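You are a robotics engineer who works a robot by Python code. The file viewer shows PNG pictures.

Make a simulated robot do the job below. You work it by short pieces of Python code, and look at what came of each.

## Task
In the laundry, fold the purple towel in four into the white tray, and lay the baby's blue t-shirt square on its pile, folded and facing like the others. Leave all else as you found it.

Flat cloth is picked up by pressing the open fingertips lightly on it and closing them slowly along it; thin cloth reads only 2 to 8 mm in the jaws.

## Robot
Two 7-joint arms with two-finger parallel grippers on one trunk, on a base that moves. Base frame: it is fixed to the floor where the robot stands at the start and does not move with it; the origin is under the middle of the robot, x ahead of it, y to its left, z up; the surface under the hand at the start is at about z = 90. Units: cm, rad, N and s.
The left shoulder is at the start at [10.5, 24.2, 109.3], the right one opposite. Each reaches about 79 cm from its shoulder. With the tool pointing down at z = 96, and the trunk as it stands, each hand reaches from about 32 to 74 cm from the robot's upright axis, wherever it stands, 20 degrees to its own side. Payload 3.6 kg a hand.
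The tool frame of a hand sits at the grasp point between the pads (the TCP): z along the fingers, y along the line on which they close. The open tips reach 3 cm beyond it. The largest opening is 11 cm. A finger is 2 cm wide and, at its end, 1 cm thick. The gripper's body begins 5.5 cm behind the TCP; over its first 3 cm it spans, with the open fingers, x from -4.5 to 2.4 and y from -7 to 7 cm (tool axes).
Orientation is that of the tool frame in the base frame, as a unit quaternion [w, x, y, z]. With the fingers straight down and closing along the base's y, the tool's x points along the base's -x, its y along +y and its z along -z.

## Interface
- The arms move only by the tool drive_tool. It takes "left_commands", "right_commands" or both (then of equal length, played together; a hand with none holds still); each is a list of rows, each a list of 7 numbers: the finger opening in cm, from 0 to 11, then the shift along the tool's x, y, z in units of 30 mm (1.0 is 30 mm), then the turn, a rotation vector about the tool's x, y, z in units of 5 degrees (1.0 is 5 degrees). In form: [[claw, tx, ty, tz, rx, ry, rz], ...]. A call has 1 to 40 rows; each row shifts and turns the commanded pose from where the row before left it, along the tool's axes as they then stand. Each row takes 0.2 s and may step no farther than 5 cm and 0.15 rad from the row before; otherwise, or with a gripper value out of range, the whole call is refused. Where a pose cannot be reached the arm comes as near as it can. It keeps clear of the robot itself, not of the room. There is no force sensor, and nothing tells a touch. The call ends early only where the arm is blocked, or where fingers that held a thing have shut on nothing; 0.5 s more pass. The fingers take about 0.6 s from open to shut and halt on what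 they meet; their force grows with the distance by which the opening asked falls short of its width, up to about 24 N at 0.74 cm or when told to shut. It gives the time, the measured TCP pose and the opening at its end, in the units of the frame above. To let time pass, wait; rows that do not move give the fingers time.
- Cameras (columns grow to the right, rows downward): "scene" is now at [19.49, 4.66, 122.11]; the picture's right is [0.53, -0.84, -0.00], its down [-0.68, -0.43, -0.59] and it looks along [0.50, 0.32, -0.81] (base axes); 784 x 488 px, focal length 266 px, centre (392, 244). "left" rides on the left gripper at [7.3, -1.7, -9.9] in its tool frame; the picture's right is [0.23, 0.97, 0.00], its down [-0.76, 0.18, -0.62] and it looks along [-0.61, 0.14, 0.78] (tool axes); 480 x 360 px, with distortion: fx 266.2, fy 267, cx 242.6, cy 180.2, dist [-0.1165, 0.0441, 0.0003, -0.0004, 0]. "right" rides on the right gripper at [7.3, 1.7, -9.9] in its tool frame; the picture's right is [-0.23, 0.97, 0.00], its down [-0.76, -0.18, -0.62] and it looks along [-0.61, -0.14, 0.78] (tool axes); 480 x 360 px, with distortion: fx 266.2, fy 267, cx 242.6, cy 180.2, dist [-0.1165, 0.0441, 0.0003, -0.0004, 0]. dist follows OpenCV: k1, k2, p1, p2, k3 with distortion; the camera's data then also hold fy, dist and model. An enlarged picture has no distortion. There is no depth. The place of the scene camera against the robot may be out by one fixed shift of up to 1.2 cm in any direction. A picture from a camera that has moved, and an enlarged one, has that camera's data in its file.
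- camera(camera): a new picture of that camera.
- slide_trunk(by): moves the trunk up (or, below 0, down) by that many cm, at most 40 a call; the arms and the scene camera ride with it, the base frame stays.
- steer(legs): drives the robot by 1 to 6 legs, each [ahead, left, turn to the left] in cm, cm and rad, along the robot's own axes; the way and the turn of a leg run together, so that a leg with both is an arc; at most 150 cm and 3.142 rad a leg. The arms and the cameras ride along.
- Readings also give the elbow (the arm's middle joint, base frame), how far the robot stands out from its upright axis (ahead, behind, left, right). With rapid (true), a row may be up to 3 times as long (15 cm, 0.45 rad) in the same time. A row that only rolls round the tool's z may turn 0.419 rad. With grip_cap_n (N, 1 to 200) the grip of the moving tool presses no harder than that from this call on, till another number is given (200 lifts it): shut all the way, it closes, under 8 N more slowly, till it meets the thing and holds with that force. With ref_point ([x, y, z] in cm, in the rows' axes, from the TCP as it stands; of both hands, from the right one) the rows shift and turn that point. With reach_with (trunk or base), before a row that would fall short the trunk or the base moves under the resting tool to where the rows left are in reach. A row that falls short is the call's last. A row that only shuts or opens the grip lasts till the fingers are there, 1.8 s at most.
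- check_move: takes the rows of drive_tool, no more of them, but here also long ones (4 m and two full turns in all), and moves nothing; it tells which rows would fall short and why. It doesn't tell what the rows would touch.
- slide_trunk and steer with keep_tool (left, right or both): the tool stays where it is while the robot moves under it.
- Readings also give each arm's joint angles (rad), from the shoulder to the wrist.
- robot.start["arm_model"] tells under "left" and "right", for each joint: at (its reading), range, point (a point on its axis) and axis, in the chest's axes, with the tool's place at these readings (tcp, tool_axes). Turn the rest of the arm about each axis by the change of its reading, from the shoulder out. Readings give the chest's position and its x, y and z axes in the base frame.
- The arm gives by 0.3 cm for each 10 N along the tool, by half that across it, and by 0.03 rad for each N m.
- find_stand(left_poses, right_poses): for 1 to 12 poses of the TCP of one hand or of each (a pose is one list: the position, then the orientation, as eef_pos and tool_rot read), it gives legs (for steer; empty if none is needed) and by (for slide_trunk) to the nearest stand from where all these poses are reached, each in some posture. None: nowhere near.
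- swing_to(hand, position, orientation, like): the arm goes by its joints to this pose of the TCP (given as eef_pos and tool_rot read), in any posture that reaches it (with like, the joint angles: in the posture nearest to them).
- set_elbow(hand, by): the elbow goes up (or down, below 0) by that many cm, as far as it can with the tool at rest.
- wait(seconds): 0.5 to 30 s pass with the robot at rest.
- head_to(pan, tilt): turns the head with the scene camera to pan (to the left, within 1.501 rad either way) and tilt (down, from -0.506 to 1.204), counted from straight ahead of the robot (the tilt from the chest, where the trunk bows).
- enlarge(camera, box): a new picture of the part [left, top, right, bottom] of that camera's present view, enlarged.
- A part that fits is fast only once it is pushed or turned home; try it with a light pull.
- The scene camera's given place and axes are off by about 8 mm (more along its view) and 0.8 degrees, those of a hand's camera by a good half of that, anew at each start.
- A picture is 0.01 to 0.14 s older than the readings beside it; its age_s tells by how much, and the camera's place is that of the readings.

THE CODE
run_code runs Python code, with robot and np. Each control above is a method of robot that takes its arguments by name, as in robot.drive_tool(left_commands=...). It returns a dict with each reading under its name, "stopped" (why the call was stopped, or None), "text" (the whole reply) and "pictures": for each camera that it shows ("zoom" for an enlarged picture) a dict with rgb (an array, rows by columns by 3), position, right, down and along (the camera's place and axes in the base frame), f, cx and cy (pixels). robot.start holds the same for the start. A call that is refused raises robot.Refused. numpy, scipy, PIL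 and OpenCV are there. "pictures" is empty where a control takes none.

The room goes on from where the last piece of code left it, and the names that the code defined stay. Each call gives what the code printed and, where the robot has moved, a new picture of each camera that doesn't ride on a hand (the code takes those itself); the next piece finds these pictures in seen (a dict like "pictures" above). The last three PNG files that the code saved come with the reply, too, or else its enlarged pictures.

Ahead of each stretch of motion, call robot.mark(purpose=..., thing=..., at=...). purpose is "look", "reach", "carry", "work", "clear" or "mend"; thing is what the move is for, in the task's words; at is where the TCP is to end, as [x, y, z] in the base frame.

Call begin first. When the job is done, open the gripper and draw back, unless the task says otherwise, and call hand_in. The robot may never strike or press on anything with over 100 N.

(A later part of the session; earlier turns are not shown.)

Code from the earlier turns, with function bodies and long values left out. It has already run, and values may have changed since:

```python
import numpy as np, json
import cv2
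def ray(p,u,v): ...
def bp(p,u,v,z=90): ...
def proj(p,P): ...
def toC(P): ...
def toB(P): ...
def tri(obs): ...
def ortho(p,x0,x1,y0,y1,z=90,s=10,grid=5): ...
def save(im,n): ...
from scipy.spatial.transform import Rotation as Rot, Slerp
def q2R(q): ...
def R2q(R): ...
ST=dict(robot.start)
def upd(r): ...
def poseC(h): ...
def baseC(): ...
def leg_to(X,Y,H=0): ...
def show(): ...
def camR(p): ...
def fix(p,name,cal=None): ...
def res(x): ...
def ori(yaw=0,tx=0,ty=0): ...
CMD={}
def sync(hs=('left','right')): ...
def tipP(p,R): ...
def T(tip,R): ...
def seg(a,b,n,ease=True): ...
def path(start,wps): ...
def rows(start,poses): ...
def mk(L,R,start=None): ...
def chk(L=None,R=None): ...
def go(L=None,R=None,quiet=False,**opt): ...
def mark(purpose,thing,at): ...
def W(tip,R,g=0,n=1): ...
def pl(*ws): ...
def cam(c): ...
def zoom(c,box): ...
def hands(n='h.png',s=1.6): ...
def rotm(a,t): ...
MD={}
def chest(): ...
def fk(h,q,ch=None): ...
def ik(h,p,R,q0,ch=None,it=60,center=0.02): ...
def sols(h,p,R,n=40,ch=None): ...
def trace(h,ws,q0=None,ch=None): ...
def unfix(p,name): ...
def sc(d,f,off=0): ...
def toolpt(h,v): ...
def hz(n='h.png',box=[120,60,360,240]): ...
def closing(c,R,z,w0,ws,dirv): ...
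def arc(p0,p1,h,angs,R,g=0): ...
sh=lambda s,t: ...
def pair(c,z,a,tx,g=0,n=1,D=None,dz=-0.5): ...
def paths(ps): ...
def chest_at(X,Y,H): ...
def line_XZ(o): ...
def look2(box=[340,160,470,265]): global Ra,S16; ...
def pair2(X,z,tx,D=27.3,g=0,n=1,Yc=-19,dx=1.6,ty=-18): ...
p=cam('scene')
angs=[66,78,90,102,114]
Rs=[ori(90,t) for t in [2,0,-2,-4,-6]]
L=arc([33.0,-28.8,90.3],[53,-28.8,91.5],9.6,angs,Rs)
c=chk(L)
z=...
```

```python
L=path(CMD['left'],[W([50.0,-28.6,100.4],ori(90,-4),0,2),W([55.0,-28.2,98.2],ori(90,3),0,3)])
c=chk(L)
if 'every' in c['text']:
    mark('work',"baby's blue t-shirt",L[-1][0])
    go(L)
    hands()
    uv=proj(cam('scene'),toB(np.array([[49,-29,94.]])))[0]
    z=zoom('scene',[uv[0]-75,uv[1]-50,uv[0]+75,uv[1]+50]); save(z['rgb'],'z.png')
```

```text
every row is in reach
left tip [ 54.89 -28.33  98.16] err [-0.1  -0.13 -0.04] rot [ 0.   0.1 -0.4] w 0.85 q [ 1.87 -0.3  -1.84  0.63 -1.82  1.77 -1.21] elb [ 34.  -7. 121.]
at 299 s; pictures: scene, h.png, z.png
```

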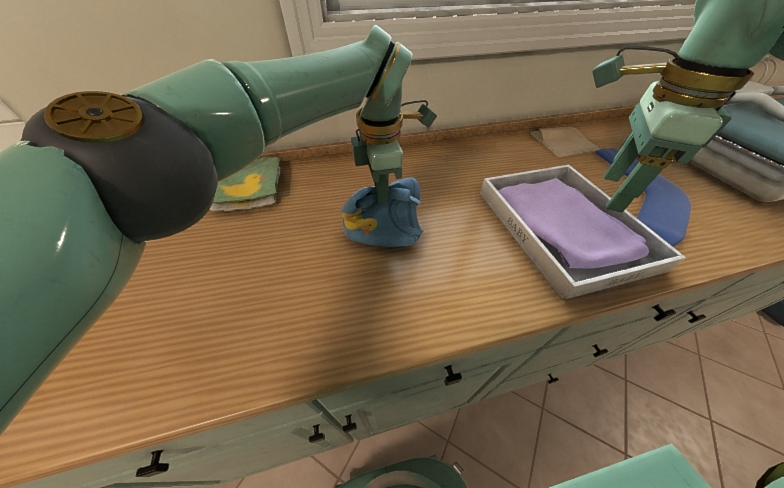

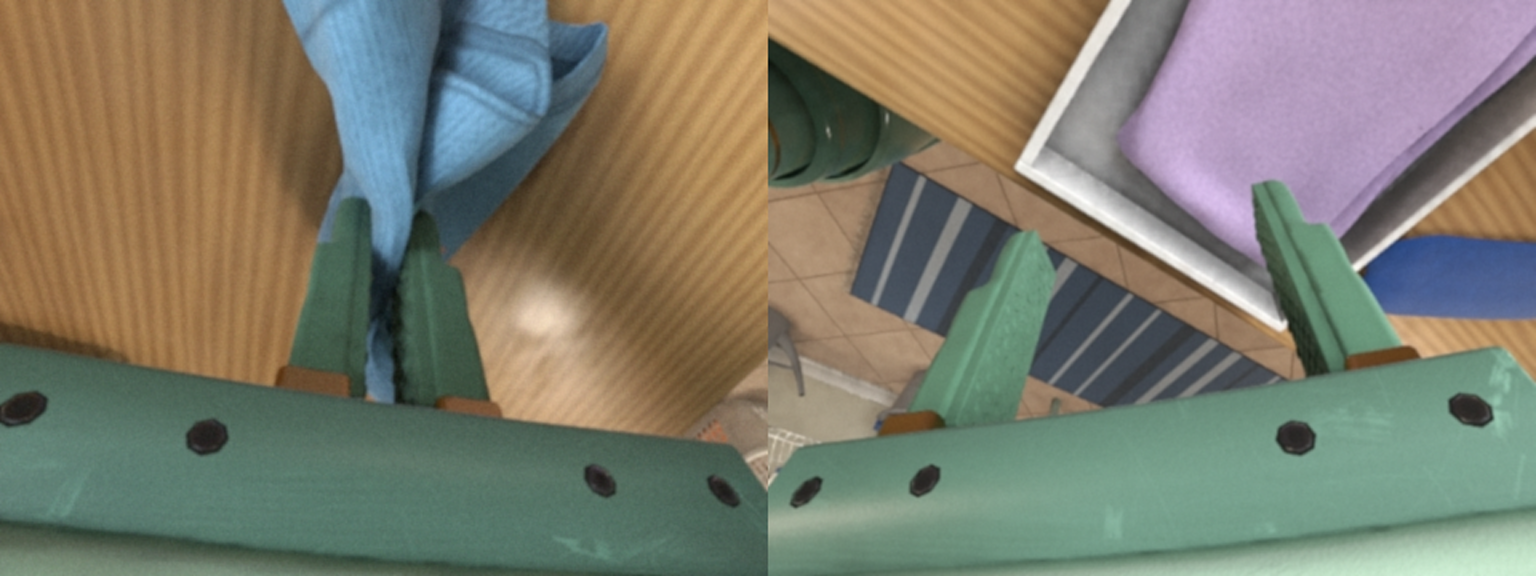

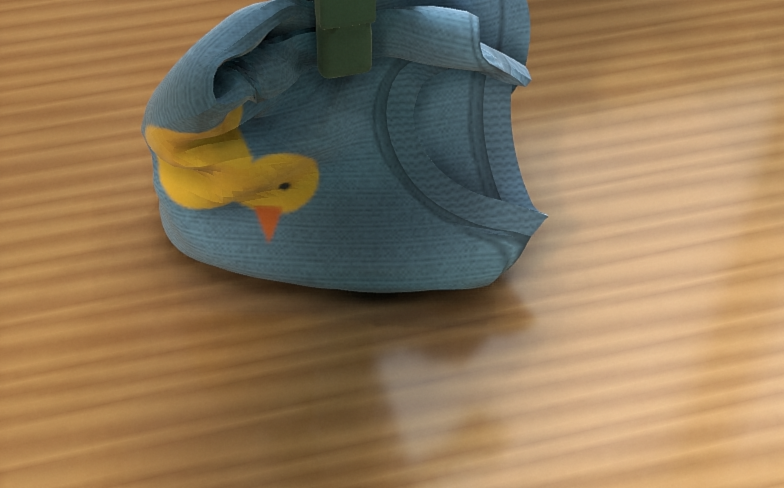

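```python
c0,A0=chest();print(c0,A0.round(2))
def chest_at(X,Y,H,dz=0):
    x,y,h=baseC();Rz=Rot.from_euler('z',H-h).as_matrix()
    c=Rz@(c0-np.array([x,y,0]))+np.array([X,Y,dz]);return c,Rz@A0
for (X,Y,H) in [(-1.6,-19,-0.7),(-1.6,-24,-0.8),(-1.6,-28,-0.9)]:
    print('base',X,Y,H)
    q=np.array(ST['left_joint angles'])
    x,y,h=baseC()
    for s in np.linspace(0,1,8)[1:]:
        q,e,el,mg=ik('left',CMD['left'][0],CMD['left'][1],q,chest_at(x+(X-x)*s,y+(Y-y)*s,h+(H-h)*s))
    print(q.round(2),e,el.round(0),mg)
    ws=[W([60,-28,96],ori(95,0)),W([67,-27,95.5],ori(112,0)),W([73,-23.5,95.5],ori(140,2)),W([77,-18,96],ori(165,5)),W([77.5,-12,98],ori(180,6)),W([77.5,-5,100],ori(180,6,-4)),W([77.5,4.5,96],ori(180,6,-10))]
    trace('left',ws,q,chest_at(X,Y,H))
```

```text
[  3.21083944 -19.22372259 118.        ] [[ 0.99  0.01  0.15]
 [-0.01  1.   -0.  ]
 [-0.15  0.    0.99]]
base -1.6 -19 -0.7
[ 1.91  0.97 -1.73  1.83 -2.12  1.86 -0.61] 2.7178516921743445e-14 [ 50.   1. 121.] 0.6837351998006247
left [ 60. -28.  96.] [ 1.84  0.94 -1.72  1.58 -2.08  1.82 -0.72] err 0.0 elb [ 50.  -1. 120.] mg 0.78
left [ 67. -27.  96.] [ 1.81  0.86 -1.72  1.25 -2.06  1.82 -0.68] err 0.0 elb [ 51.  -3. 119.] mg 0.8
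left [ 73. -24.  96.] [ 1.79  0.83 -1.72  0.98 -2.06  1.8  -0.42] err 0.0 elb [ 51.  -4. 119.] mg 0.8
left [ 77. -18.  96.] [ 1.79  0.89 -1.72  0.86 -2.07  1.76 -0.13] err 0.0 elb [ 51.  -2. 119.] mg 0.79
left [ 78. -12.  98.] [ 1.85  1.03 -1.73  0.95 -2.11  1.79  0.05] err 0.0 elb [ 50.   2. 120.] mg 0.75
left [ 78.  -5. 100.] [ 1.89  1.19 -1.68  0.97 -2.11  1.83 -0.11] err 0.0 elb [ 48.   7. 120.] mg 0.76
left [78.  4. 96.] [ 1.72  1.34 -1.57  0.83 -1.94  1.72 -0.35] err 0.0 elb [ 46.  11. 118.] mg 0.79
base -1.6 -24 -0.8
[ 1.88  1.31 -1.67  2.03 -2.2   1.95 -0.69] 3.986962045942026e-14 [ 49.   0. 119.] 0.4818509873272867
left [ 60. -28.  96.] [ 1.8   1.27 -1.65  1.79 -2.16  1.89 -0.77] err 0.0 elb [ 50.  -1. 118.] mg 0.71
left [ 67. -27.  96.] [ 1.79  1.2  -1.66  1.47 -2.14  1.87 -0.71] err 0.0 elb [ 51.  -3. 118.] mg 0.72
left [ 73. -24.  96.] [ 1.78  1.17 -1.67  1.22 -2.14  1.83 -0.43] err 0.0 elb [ 51.  -4. 118.] mg 0.72
left [ 77. -18.  96.] [ 1.79  1.21 -1.66  1.07 -2.15  1.79 -0.16] err 0.0 elb [ 51.  -3. 118.] mg 0.72
left [ 78. -12.  98.] [ 1.84  1.33 -1.65  1.08 -2.2   1.84 -0.03] err 0.0 elb [ 49.   1. 119.] mg 0.66
left [ 78.  -5. 100.] [ 1.86  1.45 -1.58  1.01 -2.21  1.9  -0.25] err 0.0 elb [ 47.   4. 119.] mg 0.66
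left [78.  4. 96.] [ 1.66  1.51 -1.5   0.71 -1.95  1.76 -0.55] err 0.0 elb [ 46.   6. 118.] mg 0.68
base -1.6 -28 -0.9
[ 1.71  1.63 -1.47  2.16 -2.24  2.   -0.8 ] 4.739139843219989e-14 [ 47.  -0. 118.] 0.35097689047805414
left [ 60. -28.  96.] [ 1.59  1.57 -1.42  1.92 -2.19  1.92 -0.86] err 0.0 elb [ 48.  -2. 118.] mg 0.59
left [ 67. -27.  96.] [ 1.58  1.48 -1.42  1.61 -2.2   1.92 -0.79] err 0.0 elb [ 49.  -4. 117.] mg 0.66
left [ 73. -24.  96.] [ 1.6   1.45 -1.44  1.34 -2.22  1.89 -0.51] err 0.0 elb [ 50.  -5. 117.] mg 0.65
left [ 77. -18.  96.] [ 1.61  1.47 -1.43  1.17 -2.22  1.84 -0.25] err 0.0 elb [ 50.  -4. 117.] mg 0.64
left [ 78. -12.  98.] [ 1.58  1.57 -1.34  1.13 -2.25  1.88 -0.14] err 0.0 elb [ 48.  -2. 118.] mg 0.61
left [ 78.  -5. 100.] [ 1.45  1.65 -1.18  0.98 -2.19  1.9  -0.38] err 0.0 elb [ 47.   0. 119.] mg 0.68
left [78.  4. 96.] [ 1.36  1.57 -1.22  0.43 -1.93  1.82 -0.83] err 0.0 elb [ 48.  -2. 118.] mg 0.39
at 299 s; pictures: none, as the robot has not moved
```

```python
mark('carry',"baby's blue t-shirt",CMD['left'][0])
leg=leg_to(-1.6,-19,-0.7);print(leg)
r=upd(robot.steer(legs=[leg],keep_tool='left'));print(r['stopped'],r['text'][:400])
old=CMD['left'][:]
sync();CMD['left'][2]=0
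r=upd(robot.head_to(pan=0.95,tilt=0.55))
show()
print(tipP(*poseC('left')))
hands()
```

```text
[0.6587606661521843, 0.3259644233613809, -0.6930000000000001]
None time_s: 304.7
left_eef_pos: [61.61, 4.53, 101.19]
left_tool_rot: [-0.024, 0.871, -0.491, 0.013]
left_grip_width: 0.85
left_joint angles: [2.035, 0.951, -1.901, 1.834, -2.011, 1.749, -0.567]
left_elbow: [42.59, 26.41, 123.11]
right_eef_pos: [42.9, -63.29, 109.98]
right_tool_rot: [-0.001, 0.933, 0.36, -0.001]
right_grip_width: 6.97
right_joint angles: [2.08, 1.365, -1.602, 1.944, -2.239, 2.328, -1.1
t 306.6 stopped None base [ -1.986 -19.096  -0.711] chest [  2.5 -22.7 118.1] trunk [-29.4, 46.9]
left [ 54.48 -29.12 101.18] z [ 0.05 -0.   -1.  ] y [-1.    0.02 -0.05] w 0.85 q [2.035, 0.949, -1.901, 1.834, -2.011, 1.749, -0.567] elb [ 50.  -0. 123.]
right [  2.45 -76.44 109.97] z [-0.  0. -1.] y [ 0.17 -0.99 -0.  ] w 6.97 q [2.08, 1.365, -1.604, 1.944, -2.239, 2.328, -1.136] elb [-25. -71. 121.]
[ 54.64264787 -29.12389095  98.18446791]
at 307 s; pictures: scene, h.png
```

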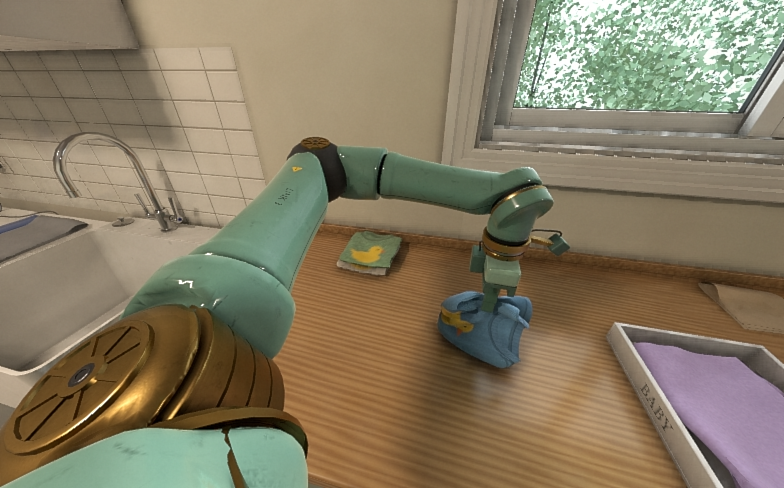

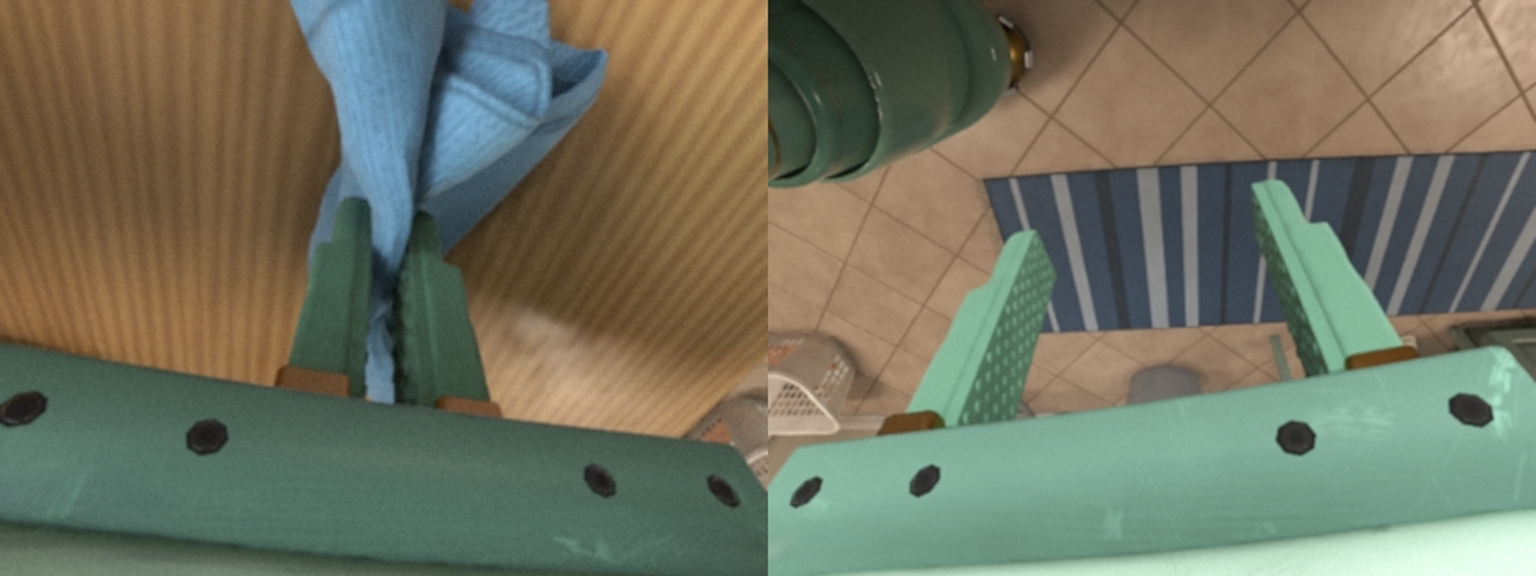

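```python
S=cam('scene');print(toC(np.array(S['position'])).round(1))
zp=zoom('scene',[315,215,435,290]); save(zp['rgb'],'zp.png')
z=zoom('scene',[410,275,570,375]); save(z['rgb'],'z.png')
save(ortho(zp,62,92,-14,16,z=94.2,s=25,grid=5),'o.png')
```

```text
[ 14.3 -21.1 135.1]
at 307 s; pictures: zp.png, z.png, o.png
```

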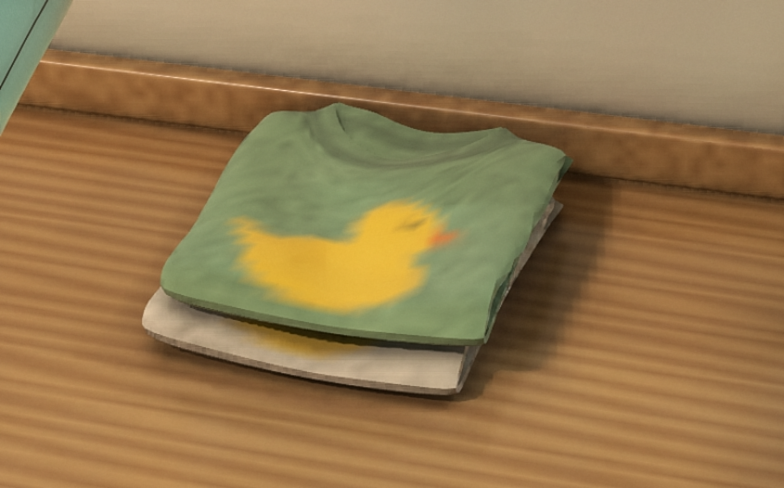

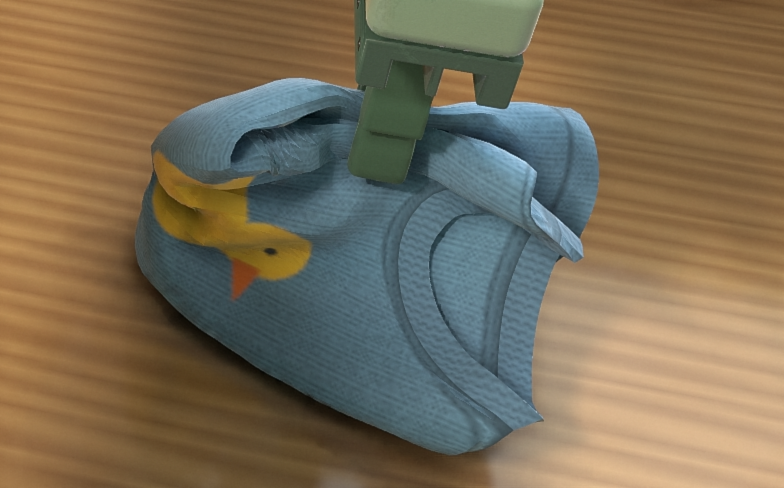

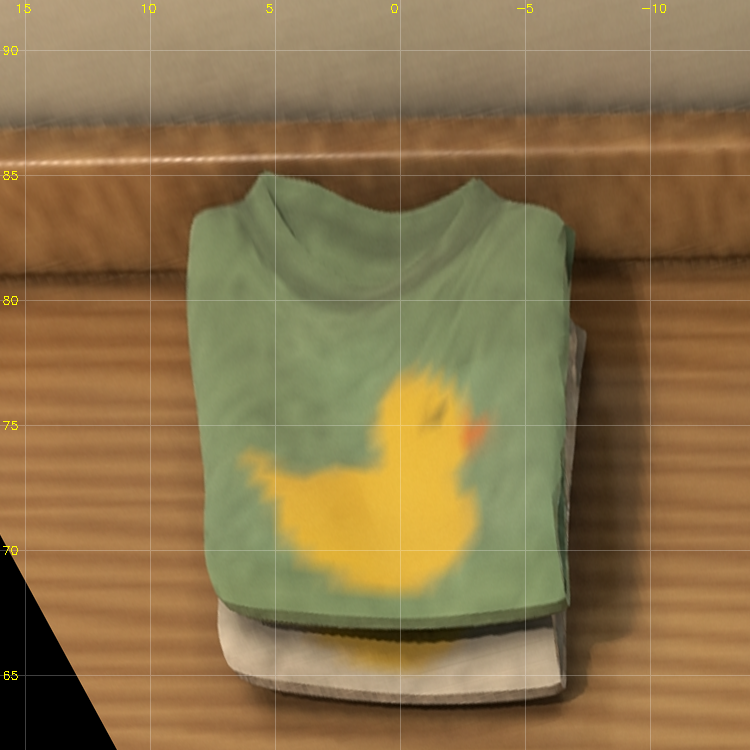

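```python
print(MD['left']['lim'].round(2))
c0,A0=chest()
def oriL(yaw,fwd,back):
    # lean about the closing axis by fwd, then about X so that the fingertips point back (-Y)
    return Rot.from_euler('x',-back,degrees=True).as_matrix()@ori(yaw,fwd)
print(oriL(180,0,45).round(2))
for (X,Y,H) in [(-2,-19.1,-0.711),(-1.6,-8,-0.711),(-1.6,-4,-0.8),(-1.6,-2,-0.9)]:
    print('base',X,Y,H)
    ws=[W([76.8,-8,100],oriL(180,5,0)),W([76.8,-1.5,101],oriL(180,5,15)),W([76.8,2,99],oriL(180,5,30)),W([76.8,4.5,96],oriL(180,5,45)),W([76.8,5,95],oriL(180,5,60)),W([76.8,10,96],oriL(180,5,60))]
    trace('left',ws,np.array([1.85,1.03,-1.73,0.95,-2.11,1.79,0.05]),chest_at(X,Y,H))
zw=zoom('scene',[420,130,520,195]);save(zw['rgb'],'zw.png')
save(cv2.resize(p['rgb'][20:110,260:400],None,fx=6,fy=6,interpolation=cv2.INTER_CUBIC),'pw.png')
```

```text
[[-1.15  2.97]
 [-0.4   2.57]
 [-2.57  2.57]
 [ 0.03  2.51]
 [-2.86  2.86]
 [-2.86  2.86]
 [-3.    3.  ]]
[[ 1.   -0.    0.  ]
 [-0.   -0.71 -0.71]
 [ 0.    0.71 -0.71]]
base -2 -19.1 -0.711
left [ 77.  -8. 100.] [ 1.92  1.14 -1.74  1.   -2.15  1.88 -0.03] err 0.0 elb [ 49.   5. 120.] mg 0.71
left [ 77.  -2. 101.] [ 1.84  1.33 -1.57  0.93 -1.98  1.84 -0.25] err 0.0 elb [ 47.  10. 119.] mg 0.88
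left [77.  2. 99.] [ 1.65  1.38 -1.44  0.71 -1.66  1.79 -0.51] err 0.0 elb [ 46.  11. 117.] mg 0.68
left [77.  4. 96.] [ 1.43  1.16 -0.7   0.09 -2.15  2.13 -1.06] err 1.5 elb [ 49.   6. 116.] mg 0.05
left [77.  5. 95.] [ 1.39  1.16 -0.57  0.05 -2.15  2.32 -1.25] err 9.2 elb [ 48.   7. 116.] mg 0.02
left [77. 10. 96.] [ 1.39  1.25 -0.53  0.05 -2.27  2.43 -1.33] err 9.6 elb [ 47.   9. 116.] mg 0.02
base -1.6 -8 -0.711
left [ 77.  -8. 100.] [ 1.89  0.89 -1.75  0.9  -2.1   1.85  0.12] err 0.0 elb [ 51.   8. 121.] mg 0.76
left [ 77.  -2. 101.] [ 1.83  1.18 -1.57  1.04 -1.95  1.76  0.03] err 0.0 elb [ 49.  17. 119.] mg 0.91
left [77.  2. 99.] [ 1.61  1.33 -1.39  1.01 -1.64  1.59 -0.11] err 0.0 elb [ 47.  21. 117.] mg 0.98
left [77.  4. 96.] [ 1.34  1.36 -1.3   0.85 -1.21  1.5  -0.39] err 0.0 elb [ 46.  22. 115.] mg 0.82
left [77.  5. 95.] [ 1.17  1.28 -1.24  0.6  -0.91  1.65 -0.71] err 0.0 elb [ 47.  21. 113.] mg 0.56
left [77. 10. 96.] [ 1.28  1.18 -1.29  0.2  -1.12  2.01 -0.99] err 0.4 elb [ 48.  18. 112.] mg 0.16
base -1.6 -4 -0.8
left [ 77.  -8. 100.] [ 1.9   0.97 -1.76  0.95 -2.12  1.86  0.18] err 0.0 elb [ 52.  10. 121.] mg 0.74
left [ 77.  -2. 101.] [ 1.83  1.27 -1.56  1.12 -1.98  1.75  0.12] err 0.0 elb [ 50.  19. 119.] mg 0.89
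left [77.  2. 99.] [ 1.59  1.43 -1.39  1.12 -1.62  1.53 -0.  ] err 0.0 elb [ 48.  24. 117.] mg 1.08
left [77.  4. 96.] [ 1.32  1.49 -1.36  1.   -1.09  1.36 -0.3 ] err 0.0 elb [ 47.  25. 116.] mg 0.96
left [77.  5. 95.] [ 1.12  1.44 -1.35  0.81 -0.66  1.45 -0.65] err 0.0 elb [ 47.  25. 114.] mg 0.78
left [77. 10. 96.] [ 1.09  1.44 -1.31  0.63 -0.74  1.67 -0.79] err 0.0 elb [ 47.  24. 114.] mg 0.59
base -1.6 -2 -0.9
left [ 77.  -8. 100.] [ 1.92  1.11 -1.75  1.04 -2.16  1.89  0.22] err 0.0 elb [ 53.  11. 120.] mg 0.7
left [ 77.  -2. 101.] [ 1.82  1.41 -1.53  1.19 -2.    1.76  0.15] err 0.0 elb [ 51.  20. 119.] mg 0.86
left [77.  2. 99.] [ 1.58  1.58 -1.42  1.19 -1.58  1.49  0.03] err 0.0 elb [ 48.  24. 118.] mg 0.99
left [77.  4. 96.] [ 1.38  1.64 -1.5   1.07 -0.97  1.29 -0.31] err 0.0 elb [ 47.  26. 118.] mg 0.93
left [77.  5. 95.] [ 1.19  1.59 -1.57  0.9  -0.45  1.39 -0.71] err 0.0 elb [ 48.  25. 117.] mg 0.87
left [77. 10. 96.] [ 1.06  1.59 -1.52  0.74 -0.47  1.6  -0.84] err 0.0 elb [ 48.  25. 117.] mg 0.7
at 307 s; pictures: zw.png, pw.png
```

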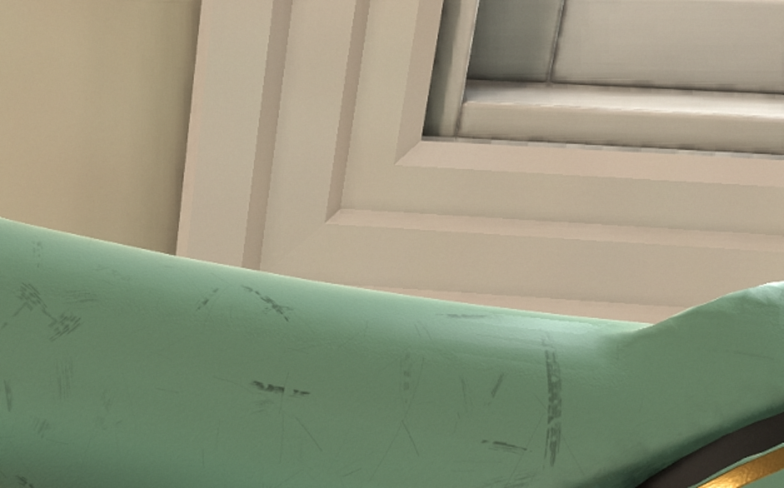

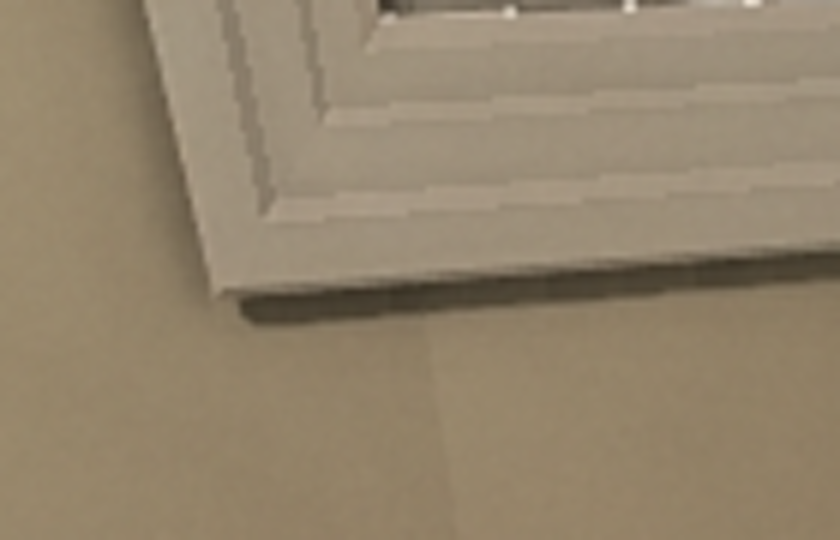

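```python
X,Y,H=-1.6,-6,-0.8
def drag_pts():
    x0,y0,z0=tipP(*CMD['left'][:2]);a=76.6-x0;b=-9.5-y0
    out=[]
    for th in np.linspace(0,90,19)[1:]:
        t=np.radians(th);hd=np.degrees(np.arctan2(b*np.sin(t),a*np.cos(t)))
        s=th/90
        zz=np.interp(s,[0,0.2,0.65,1],[z0,97.6,97.8,99.6])
        lag=12*np.sin(np.pi*s)
        R=ori(90+hd-lag,np.interp(s,[0,0.5,1],[3,5,6]))
        out.append(list(W([x0+a*np.sin(t),y0+b*(1-np.cos(t)),zz],R,0)[:3]))
    return out
q=np.array(ST['left_joint angles']);x,y,h=baseC()
for s in np.linspace(0,1,6)[1:]:
    q,e,el,mg=ik('left',CMD['left'][0],CMD['left'][1],q,chest_at(x+(X-x)*s,y+(Y-y)*s,h+(H-h)*s))
trace('left',drag_pts()[1::2],q,chest_at(X,Y,H))
mark('carry',"baby's blue t-shirt",CMD['left'][0])
leg=leg_to(X,Y,H);print(leg)
r=upd(robot.steer(legs=[leg],keep_tool='left'));print(r['stopped'])
sync();CMD['left'][2]=0
show()
```

```text
left [ 58. -29.  98.] [ 1.88  0.7  -1.76  1.4  -2.07  1.82 -0.57] err 0.0 elb [ 52.  -0. 121.] mg 0.79
left [ 62. -28.  98.] [ 1.87  0.7  -1.76  1.27 -2.07  1.81 -0.59] err 0.0 elb [ 52.  -0. 121.] mg 0.79
left [ 66. -26.  98.] [ 1.86  0.71 -1.76  1.16 -2.07  1.8  -0.6 ] err 0.0 elb [ 52.  -0. 121.] mg 0.79
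left [ 69. -25.  98.] [ 1.85  0.72 -1.76  1.06 -2.07  1.8  -0.56] err 0.0 elb [ 52.   0. 121.] mg 0.79
left [ 71. -22.  98.] [ 1.85  0.75 -1.76  0.98 -2.07  1.8  -0.49] err 0.0 elb [ 52.   1. 120.] mg 0.79
left [ 74. -19.  98.] [ 1.85  0.78 -1.76  0.93 -2.08  1.8  -0.37] err 0.0 elb [ 52.   2. 120.] mg 0.78
left [ 75. -16.  98.] [ 1.86  0.84 -1.76  0.92 -2.09  1.81 -0.21] err 0.0 elb [ 52.   4. 120.] mg 0.77
left [ 76. -13.  99.] [ 1.88  0.91 -1.75  0.95 -2.1   1.82 -0.01] err 0.0 elb [ 52.   6. 120.] mg 0.76
left [ 77. -10. 100.] [ 1.9   1.   -1.75  1.01 -2.13  1.84  0.22] err 0.0 elb [ 52.   9. 121.] mg 0.73
[-8.701416617999357, 9.800669095218591, -0.08900000000000008]
None
t 310.1 stopped None base [-0.881 -6.388 -0.799] chest [  2.7 -10.1 118. ] trunk [-29.4, 46.9]
left [ 54.64 -29.24 101.17] z [ 0.05  0.   -1.  ] y [-1.    0.02 -0.05] w 0.85 q [1.965, 0.688, -1.859, 1.531, -1.972, 1.747, -0.52] elb [ 52.  -0. 123.]
right [ -2.2  -63.59 109.97] z [-0.  0. -1.] y [ 0.08 -1.   -0.  ] w 6.97 q [2.08, 1.365, -1.604, 1.944, -2.239, 2.328, -1.136] elb [-29. -55. 121.]
at 310 s; pictures: scene
```

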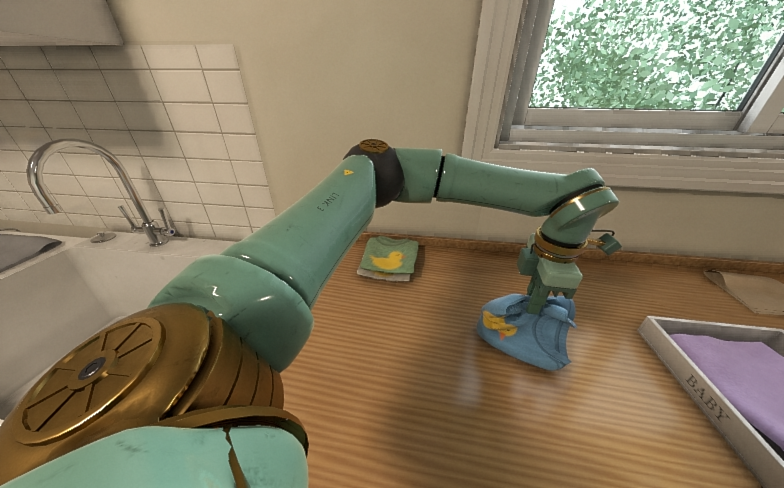

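```python
L=drag_pts()
print([round(np.degrees(Rot.from_matrix(a[1].T@b[1]).magnitude()),1) for a,b in zip(L,L[1:])])
c=chk(L)
if 'every' in c['text']:
    mark('carry',"baby's blue t-shirt",L[-1][0])
    go(L)
    a,b=hands()
    uv=proj(cam('scene'),toB(np.array([[76,-6,95.]])))[0]
    z=zoom('scene',[uv[0]-75,uv[1]-50,uv[0]+75,uv[1]+44]); save(z['rgb'],'z.png')
```

```text
[np.float64(2.5), np.float64(2.7), np.float64(2.9), np.float64(3.2), np.float64(3.5), np.float64(3.9), np.float64(4.3), np.float64(4.8), np.float64(5.2), np.float64(5.6), np.float64(6.1), np.float64(6.5), np.float64(6.8), np.float64(7.1), np.float64(7.4), np.float64(7.5), np.float64(7.6)]
every row is in reach
left tip [76.51 -9.53 99.59] err [-0.09 -0.03 -0.01] rot [ 0.1  0.  -0.2] w 0.83 q [ 1.96  1.01 -1.85  1.04 -2.07  1.8   0.25] elb [ 52.   9. 121.]
at 315 s; pictures: scene, h.png, z.png
```

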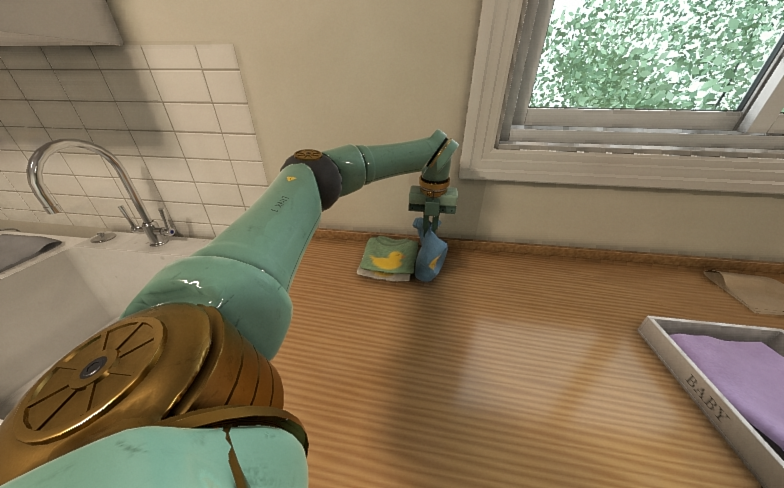

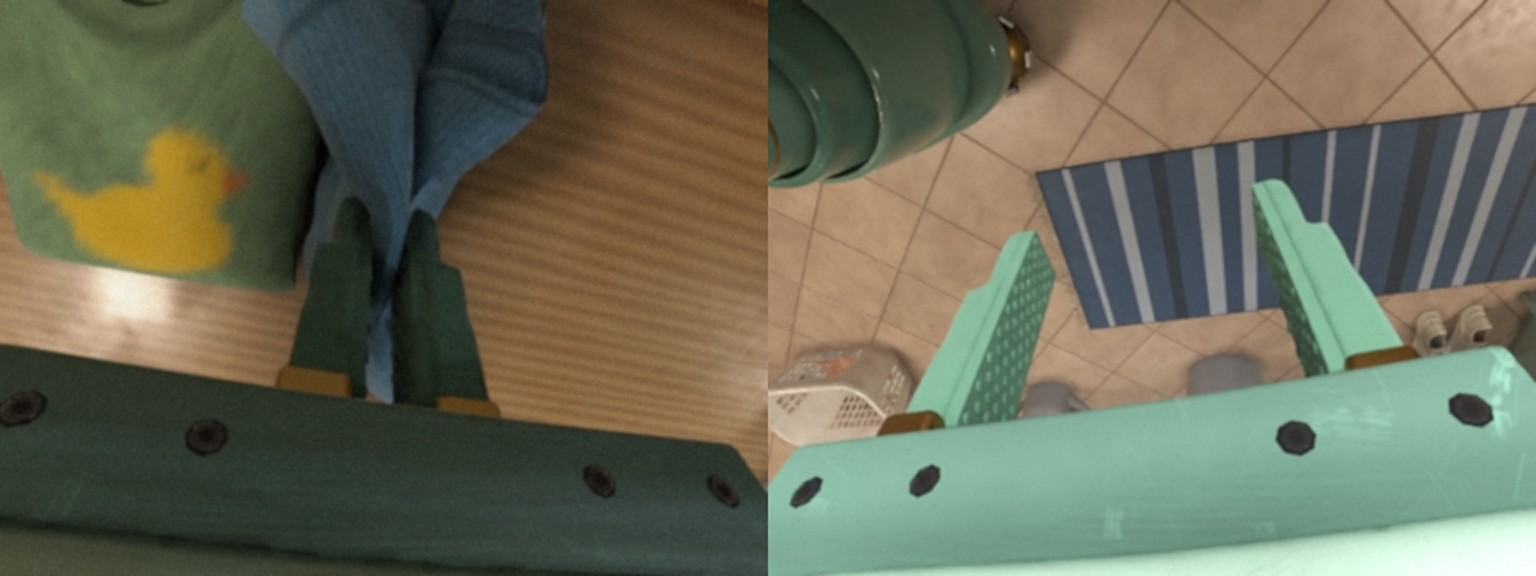

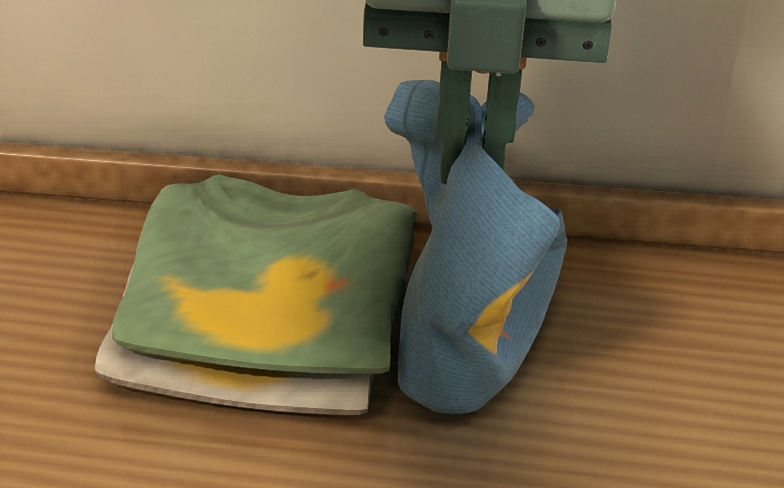

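```python
for n,(u,v),(uh,vh) in [('corner FR',(389,368),(294,288)),('beak',(350,284),(247,180)),('eye',(311,273),(203,164)),('tail',(160,279),(33,174)),('corner FL',(115,340),(24,250))]:
    P,e=tri([(z,u,v),(a,uh/1.6,vh/1.6)]);print(n,toC(P).round(2),e)
for n,(u,v),zz in [('low corner',(445,412),90.8),('bulge',(400,380),92),('pile low FR',(366,414),90.4),('pile low FL',(100,378),90.6),('collarL',(218,176),93.6),('collarR',(355,190),93.6),('shR',(415,210),93.5),('shL',(162,186),93.5)]:
    print(n,toC(bp(z,u,v,zz)).round(1))
zh=zoom('left',[0,0,480,360]);save(zh['rgb'],'zh.png')
z2=zoom('scene',[400,205,470,290]);save(z2['rgb'],'z2.png')
```

```text
corner FR [68.89 -6.22 93.58] [array([-3. , -0.5]), array([1.7, 0.2])]
beak [74.75 -3.54 94.37] [array([-3.3, -1. ]), array([2.6, 0.4])]
eye [75.15 -1.49 94.54] [array([-1.6, -0.7]), array([1.3, 0.2])]
tail [73.14  6.26 94.64] [array([-1.9, -1.6]), array([2.2, 0.3])]
corner FL [68.51  7.7  94.07] [array([-6.3, -5.2]), array([6.1, 0.2])]
low corner [69.4 -9.3 90.8]
bulge [70.  -6.9 92. ]
pile low FR [69.  -5.3 90.4]
pile low FL [69.3  8.6 90.6]
collarL [86.   5.7 93.6]
collarR [85.8 -2.7 93.6]
shR [84.3 -6.4 93.5]
shL [84.4  8.8 93.5]
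at 316 s; pictures: zh.png, z2.png
```

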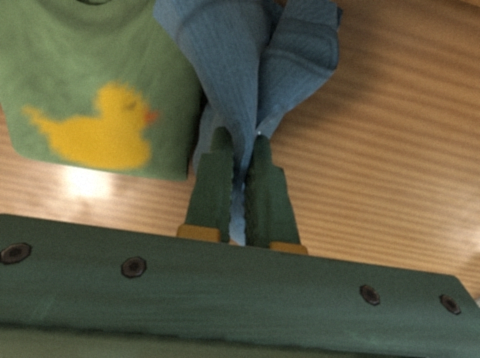

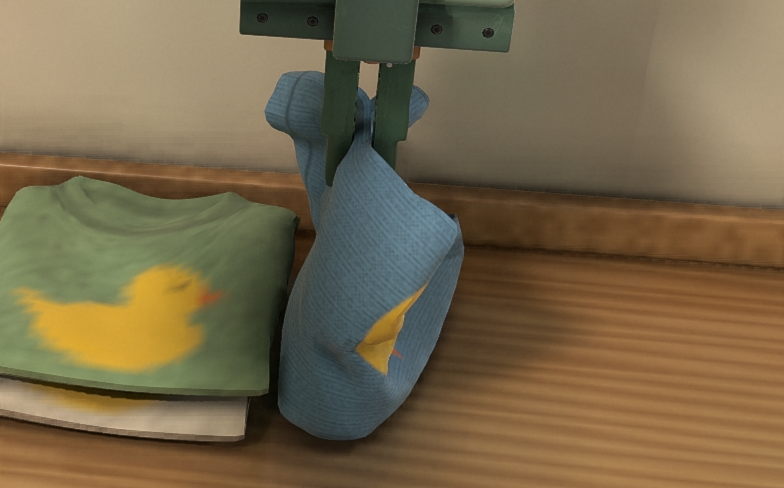

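```python
L=path(CMD['left'],[W([76.8,-8.2,102.6],oriL(180,4,3),0,2),W([77.0,-4.5,103.6],oriL(180,3,10),0,3),W([77.0,-1.2,102.6],oriL(180,2,18),0,3)])
c=chk(L)
if 'every' in c['text']:
    mark('carry',"baby's blue t-shirt",L[-1][0])
    go(L)
    a,b=hands()
    z=zoom('scene',[345,195,455,290]); save(z['rgb'],'z.png')
```

```text
every row is in reach
left tip [ 77.    -1.14 102.53] err [ 0.01  0.05 -0.06] rot [0.2 0.2 0. ] w 0.81 q [ 2.    1.29 -1.75  1.02 -1.86  1.8  -0.02] elb [ 50.  18. 120.]
at 319 s; pictures: scene, h.png, z.png
```

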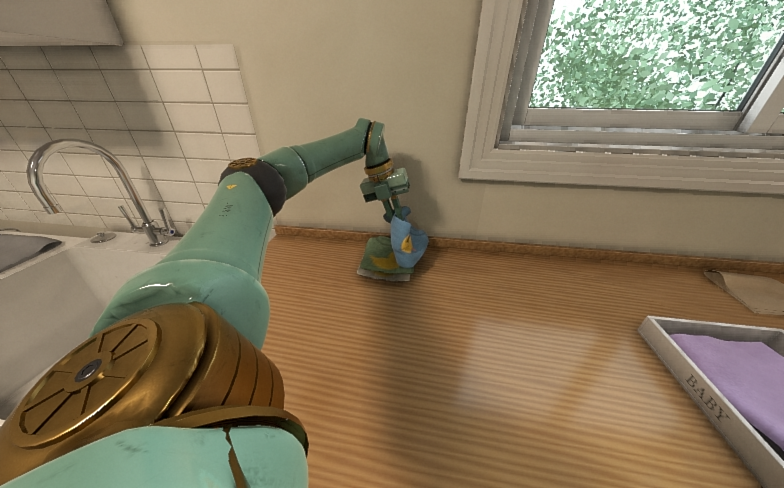

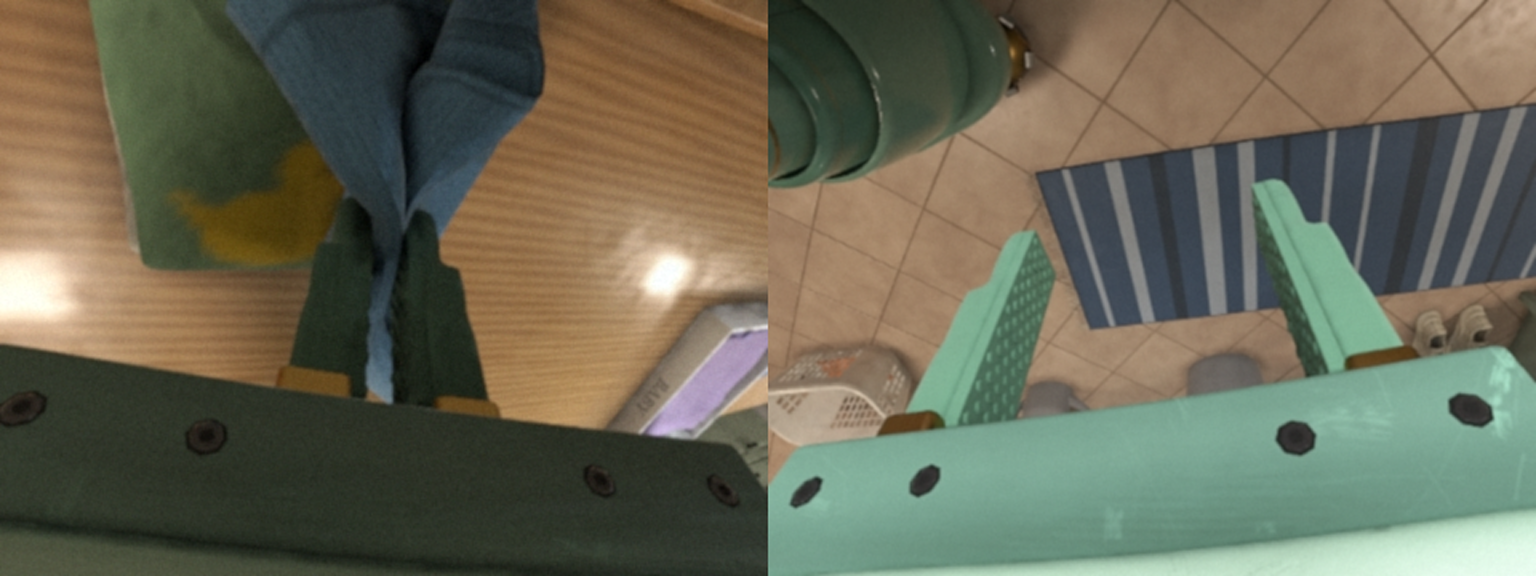

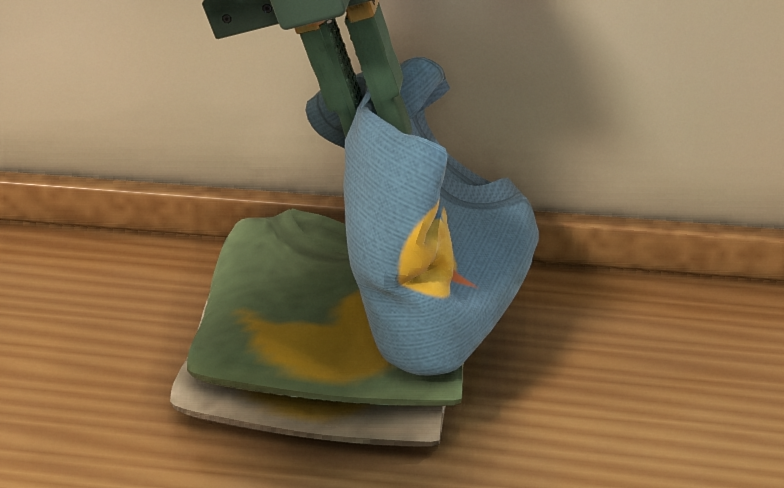

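```python
for n,(u,v),zz in [('low corner',(425,374),94),('pile FR',(462,400),93.6),('pile FL',(190,372),94.0),('trail mid',(500,315),94.5),('sh',(538,232),96)]:
    print(n,toC(bp(z,u,v,zz)).round(1))
L=path(CMD['left'],[W([76.8,1.5,100.6],oriL(180,1,33),0,3),W([76.6,3.6,97.8],oriL(180,0,50),0,3)])
c=chk(L)
if 'every' in c['text']:
    mark('carry',"baby's blue t-shirt",L[-1][0])
    go(L)
    a,b=hands()
    z=zoom('scene',[340,205,440,290]); save(z['rgb'],'z.png')
```

```text
low corner [70.2 -4.4 94. ]
pile FR [68.9 -6.4 93.6]
pile FL [68.3  7.3 94. ]
trail mid [75.4 -7.8 94.5]
sh [81.9 -9.4 96. ]
every row is in reach
left tip [76.56  3.61 97.84] err [-0.04  0.01  0.04] rot [-0.   0.1  0.1] w 0.78 q [ 1.61  1.44 -1.69  0.8  -1.    1.61 -0.52] elb [ 48.  22. 117.]
at 321 s; pictures: scene, h.png, z.png
```

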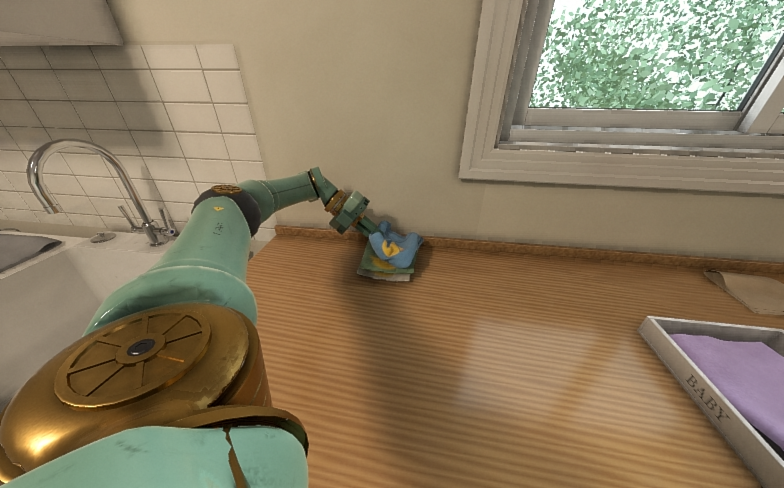

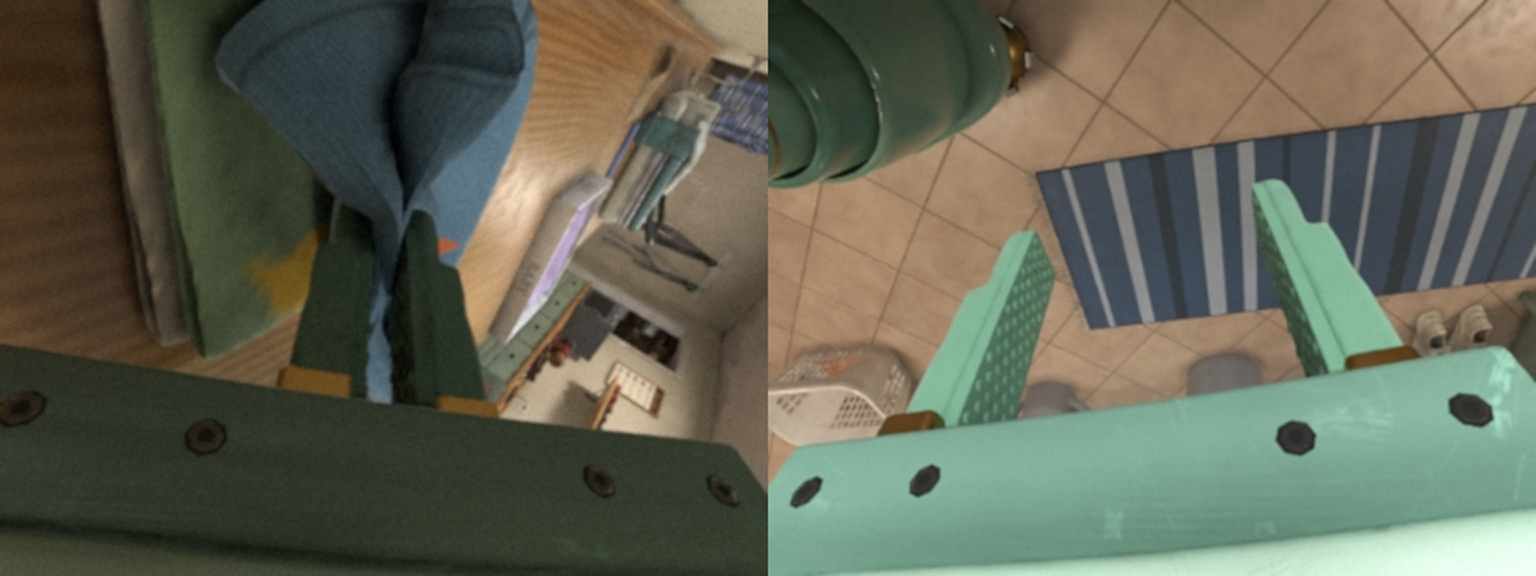

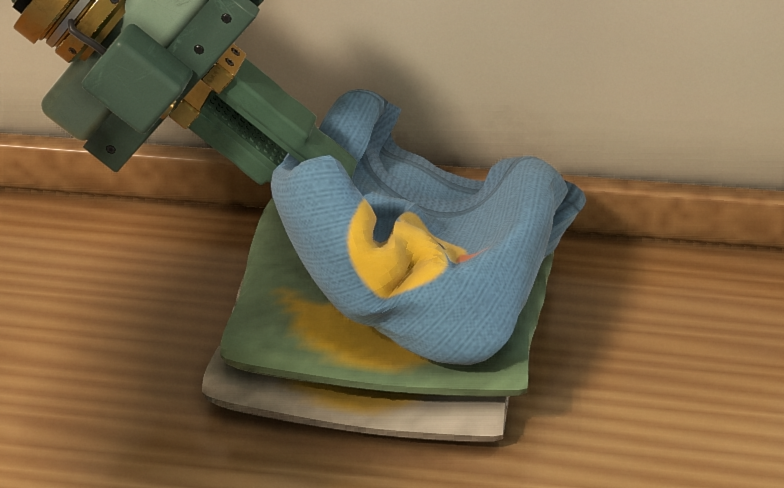

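```python
P,e=tri([(z,463,258),(a,447/1.6,245/1.6)]);print('beak',toC(P).round(1),e)
for n,(u,v),zz in [('low corner',(470,362),94.0),('corner R',(512,335),94.3),('pile FR',(527,390),93.6),('pile FL',(222,355),94.0),('hem corner',(584,200),94.3),('hem corner',(584,200),96),('sh',(540,160),97),('kink',(380,325),94.8),('kink',(380,325),96),('held corner',(285,165),101),('trail mid',(540,270),94.5)]:
    print(n,toC(bp(z,u,v,zz)).round(1))
z2=zoom('scene',[360,215,430,280]);save(z2['rgb'],'z2.png')
zh=zoom('left',[110,0,370,195]);save(cv2.resize(zh['rgb'],None,fx=2,fy=2,interpolation=cv2.INTER_CUBIC),'zh.png')
```

```text
beak [72.9 -2.8 97.5] [array([-0.8,  0.9]), array([ 0.7, -0.2])]
low corner [69.9 -3.7 94. ]
corner R [71.9 -5.4 94.3]
pile FR [68.8 -6.4 93.6]
pile FL [68.5  7.5 94. ]
hem corner [84.8 -7.9 94.3]
hem corner [81.8 -7.9 96. ]
sh [83.8 -5.5 97. ]
kink [70.9  0.6 94.8]
kink [69.3  0.3 96. ]
held corner [ 74.    5.6 101. ]
trail mid [77.3 -6.2 94.5]
at 321 s; pictures: z2.png, zh.png
```

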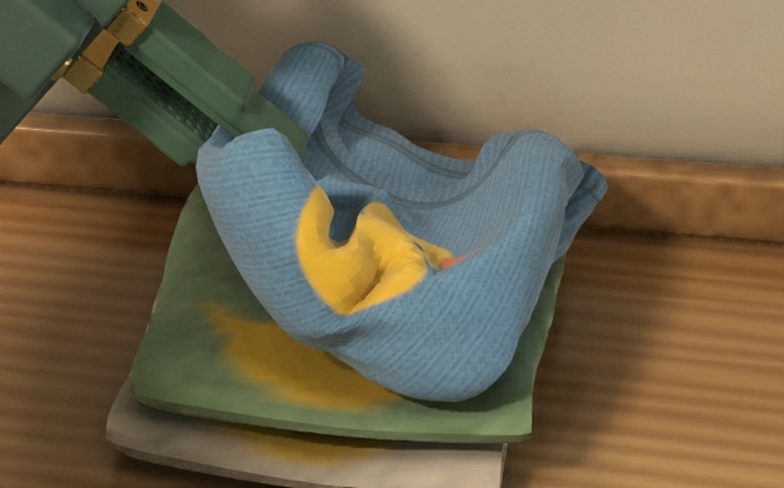

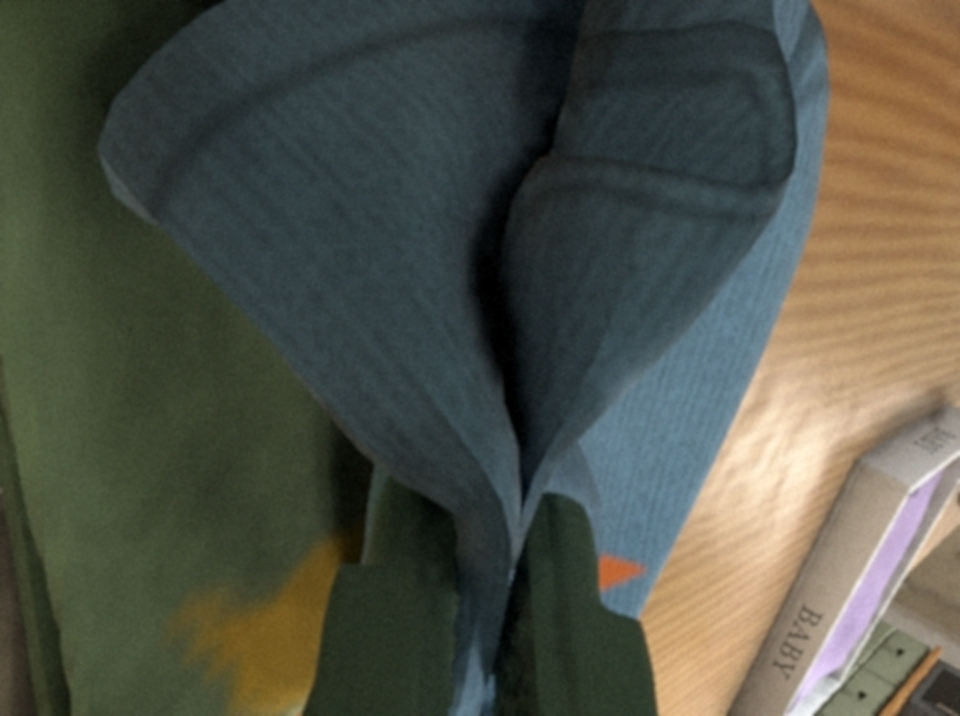

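```python
Rz=lambda d:Rot.from_euler('z',d,degrees=True).as_matrix()
L=path(CMD['left'],[W([76.6,5.9,96.1],Rz(4)@oriL(180,0,63),0,4)])
c=chk(L)
if 'every' in c['text']:
    mark('carry',"baby's blue t-shirt",L[-1][0])
    go(L)
    a,b=hands()
    z=zoom('scene',[345,215,435,290]); save(z['rgb'],'z.png')
```

```text
every row is in reach
left tip [76.49  5.98 96.11] err [-0.1   0.08  0.02] rot [ 0.2 -0.3 -0.2] w 0.78 q [ 1.36  1.44 -1.72  0.67 -0.56  1.66 -0.8 ] elb [ 48.  22. 115.]
at 322 s; pictures: scene, h.png, z.png
```

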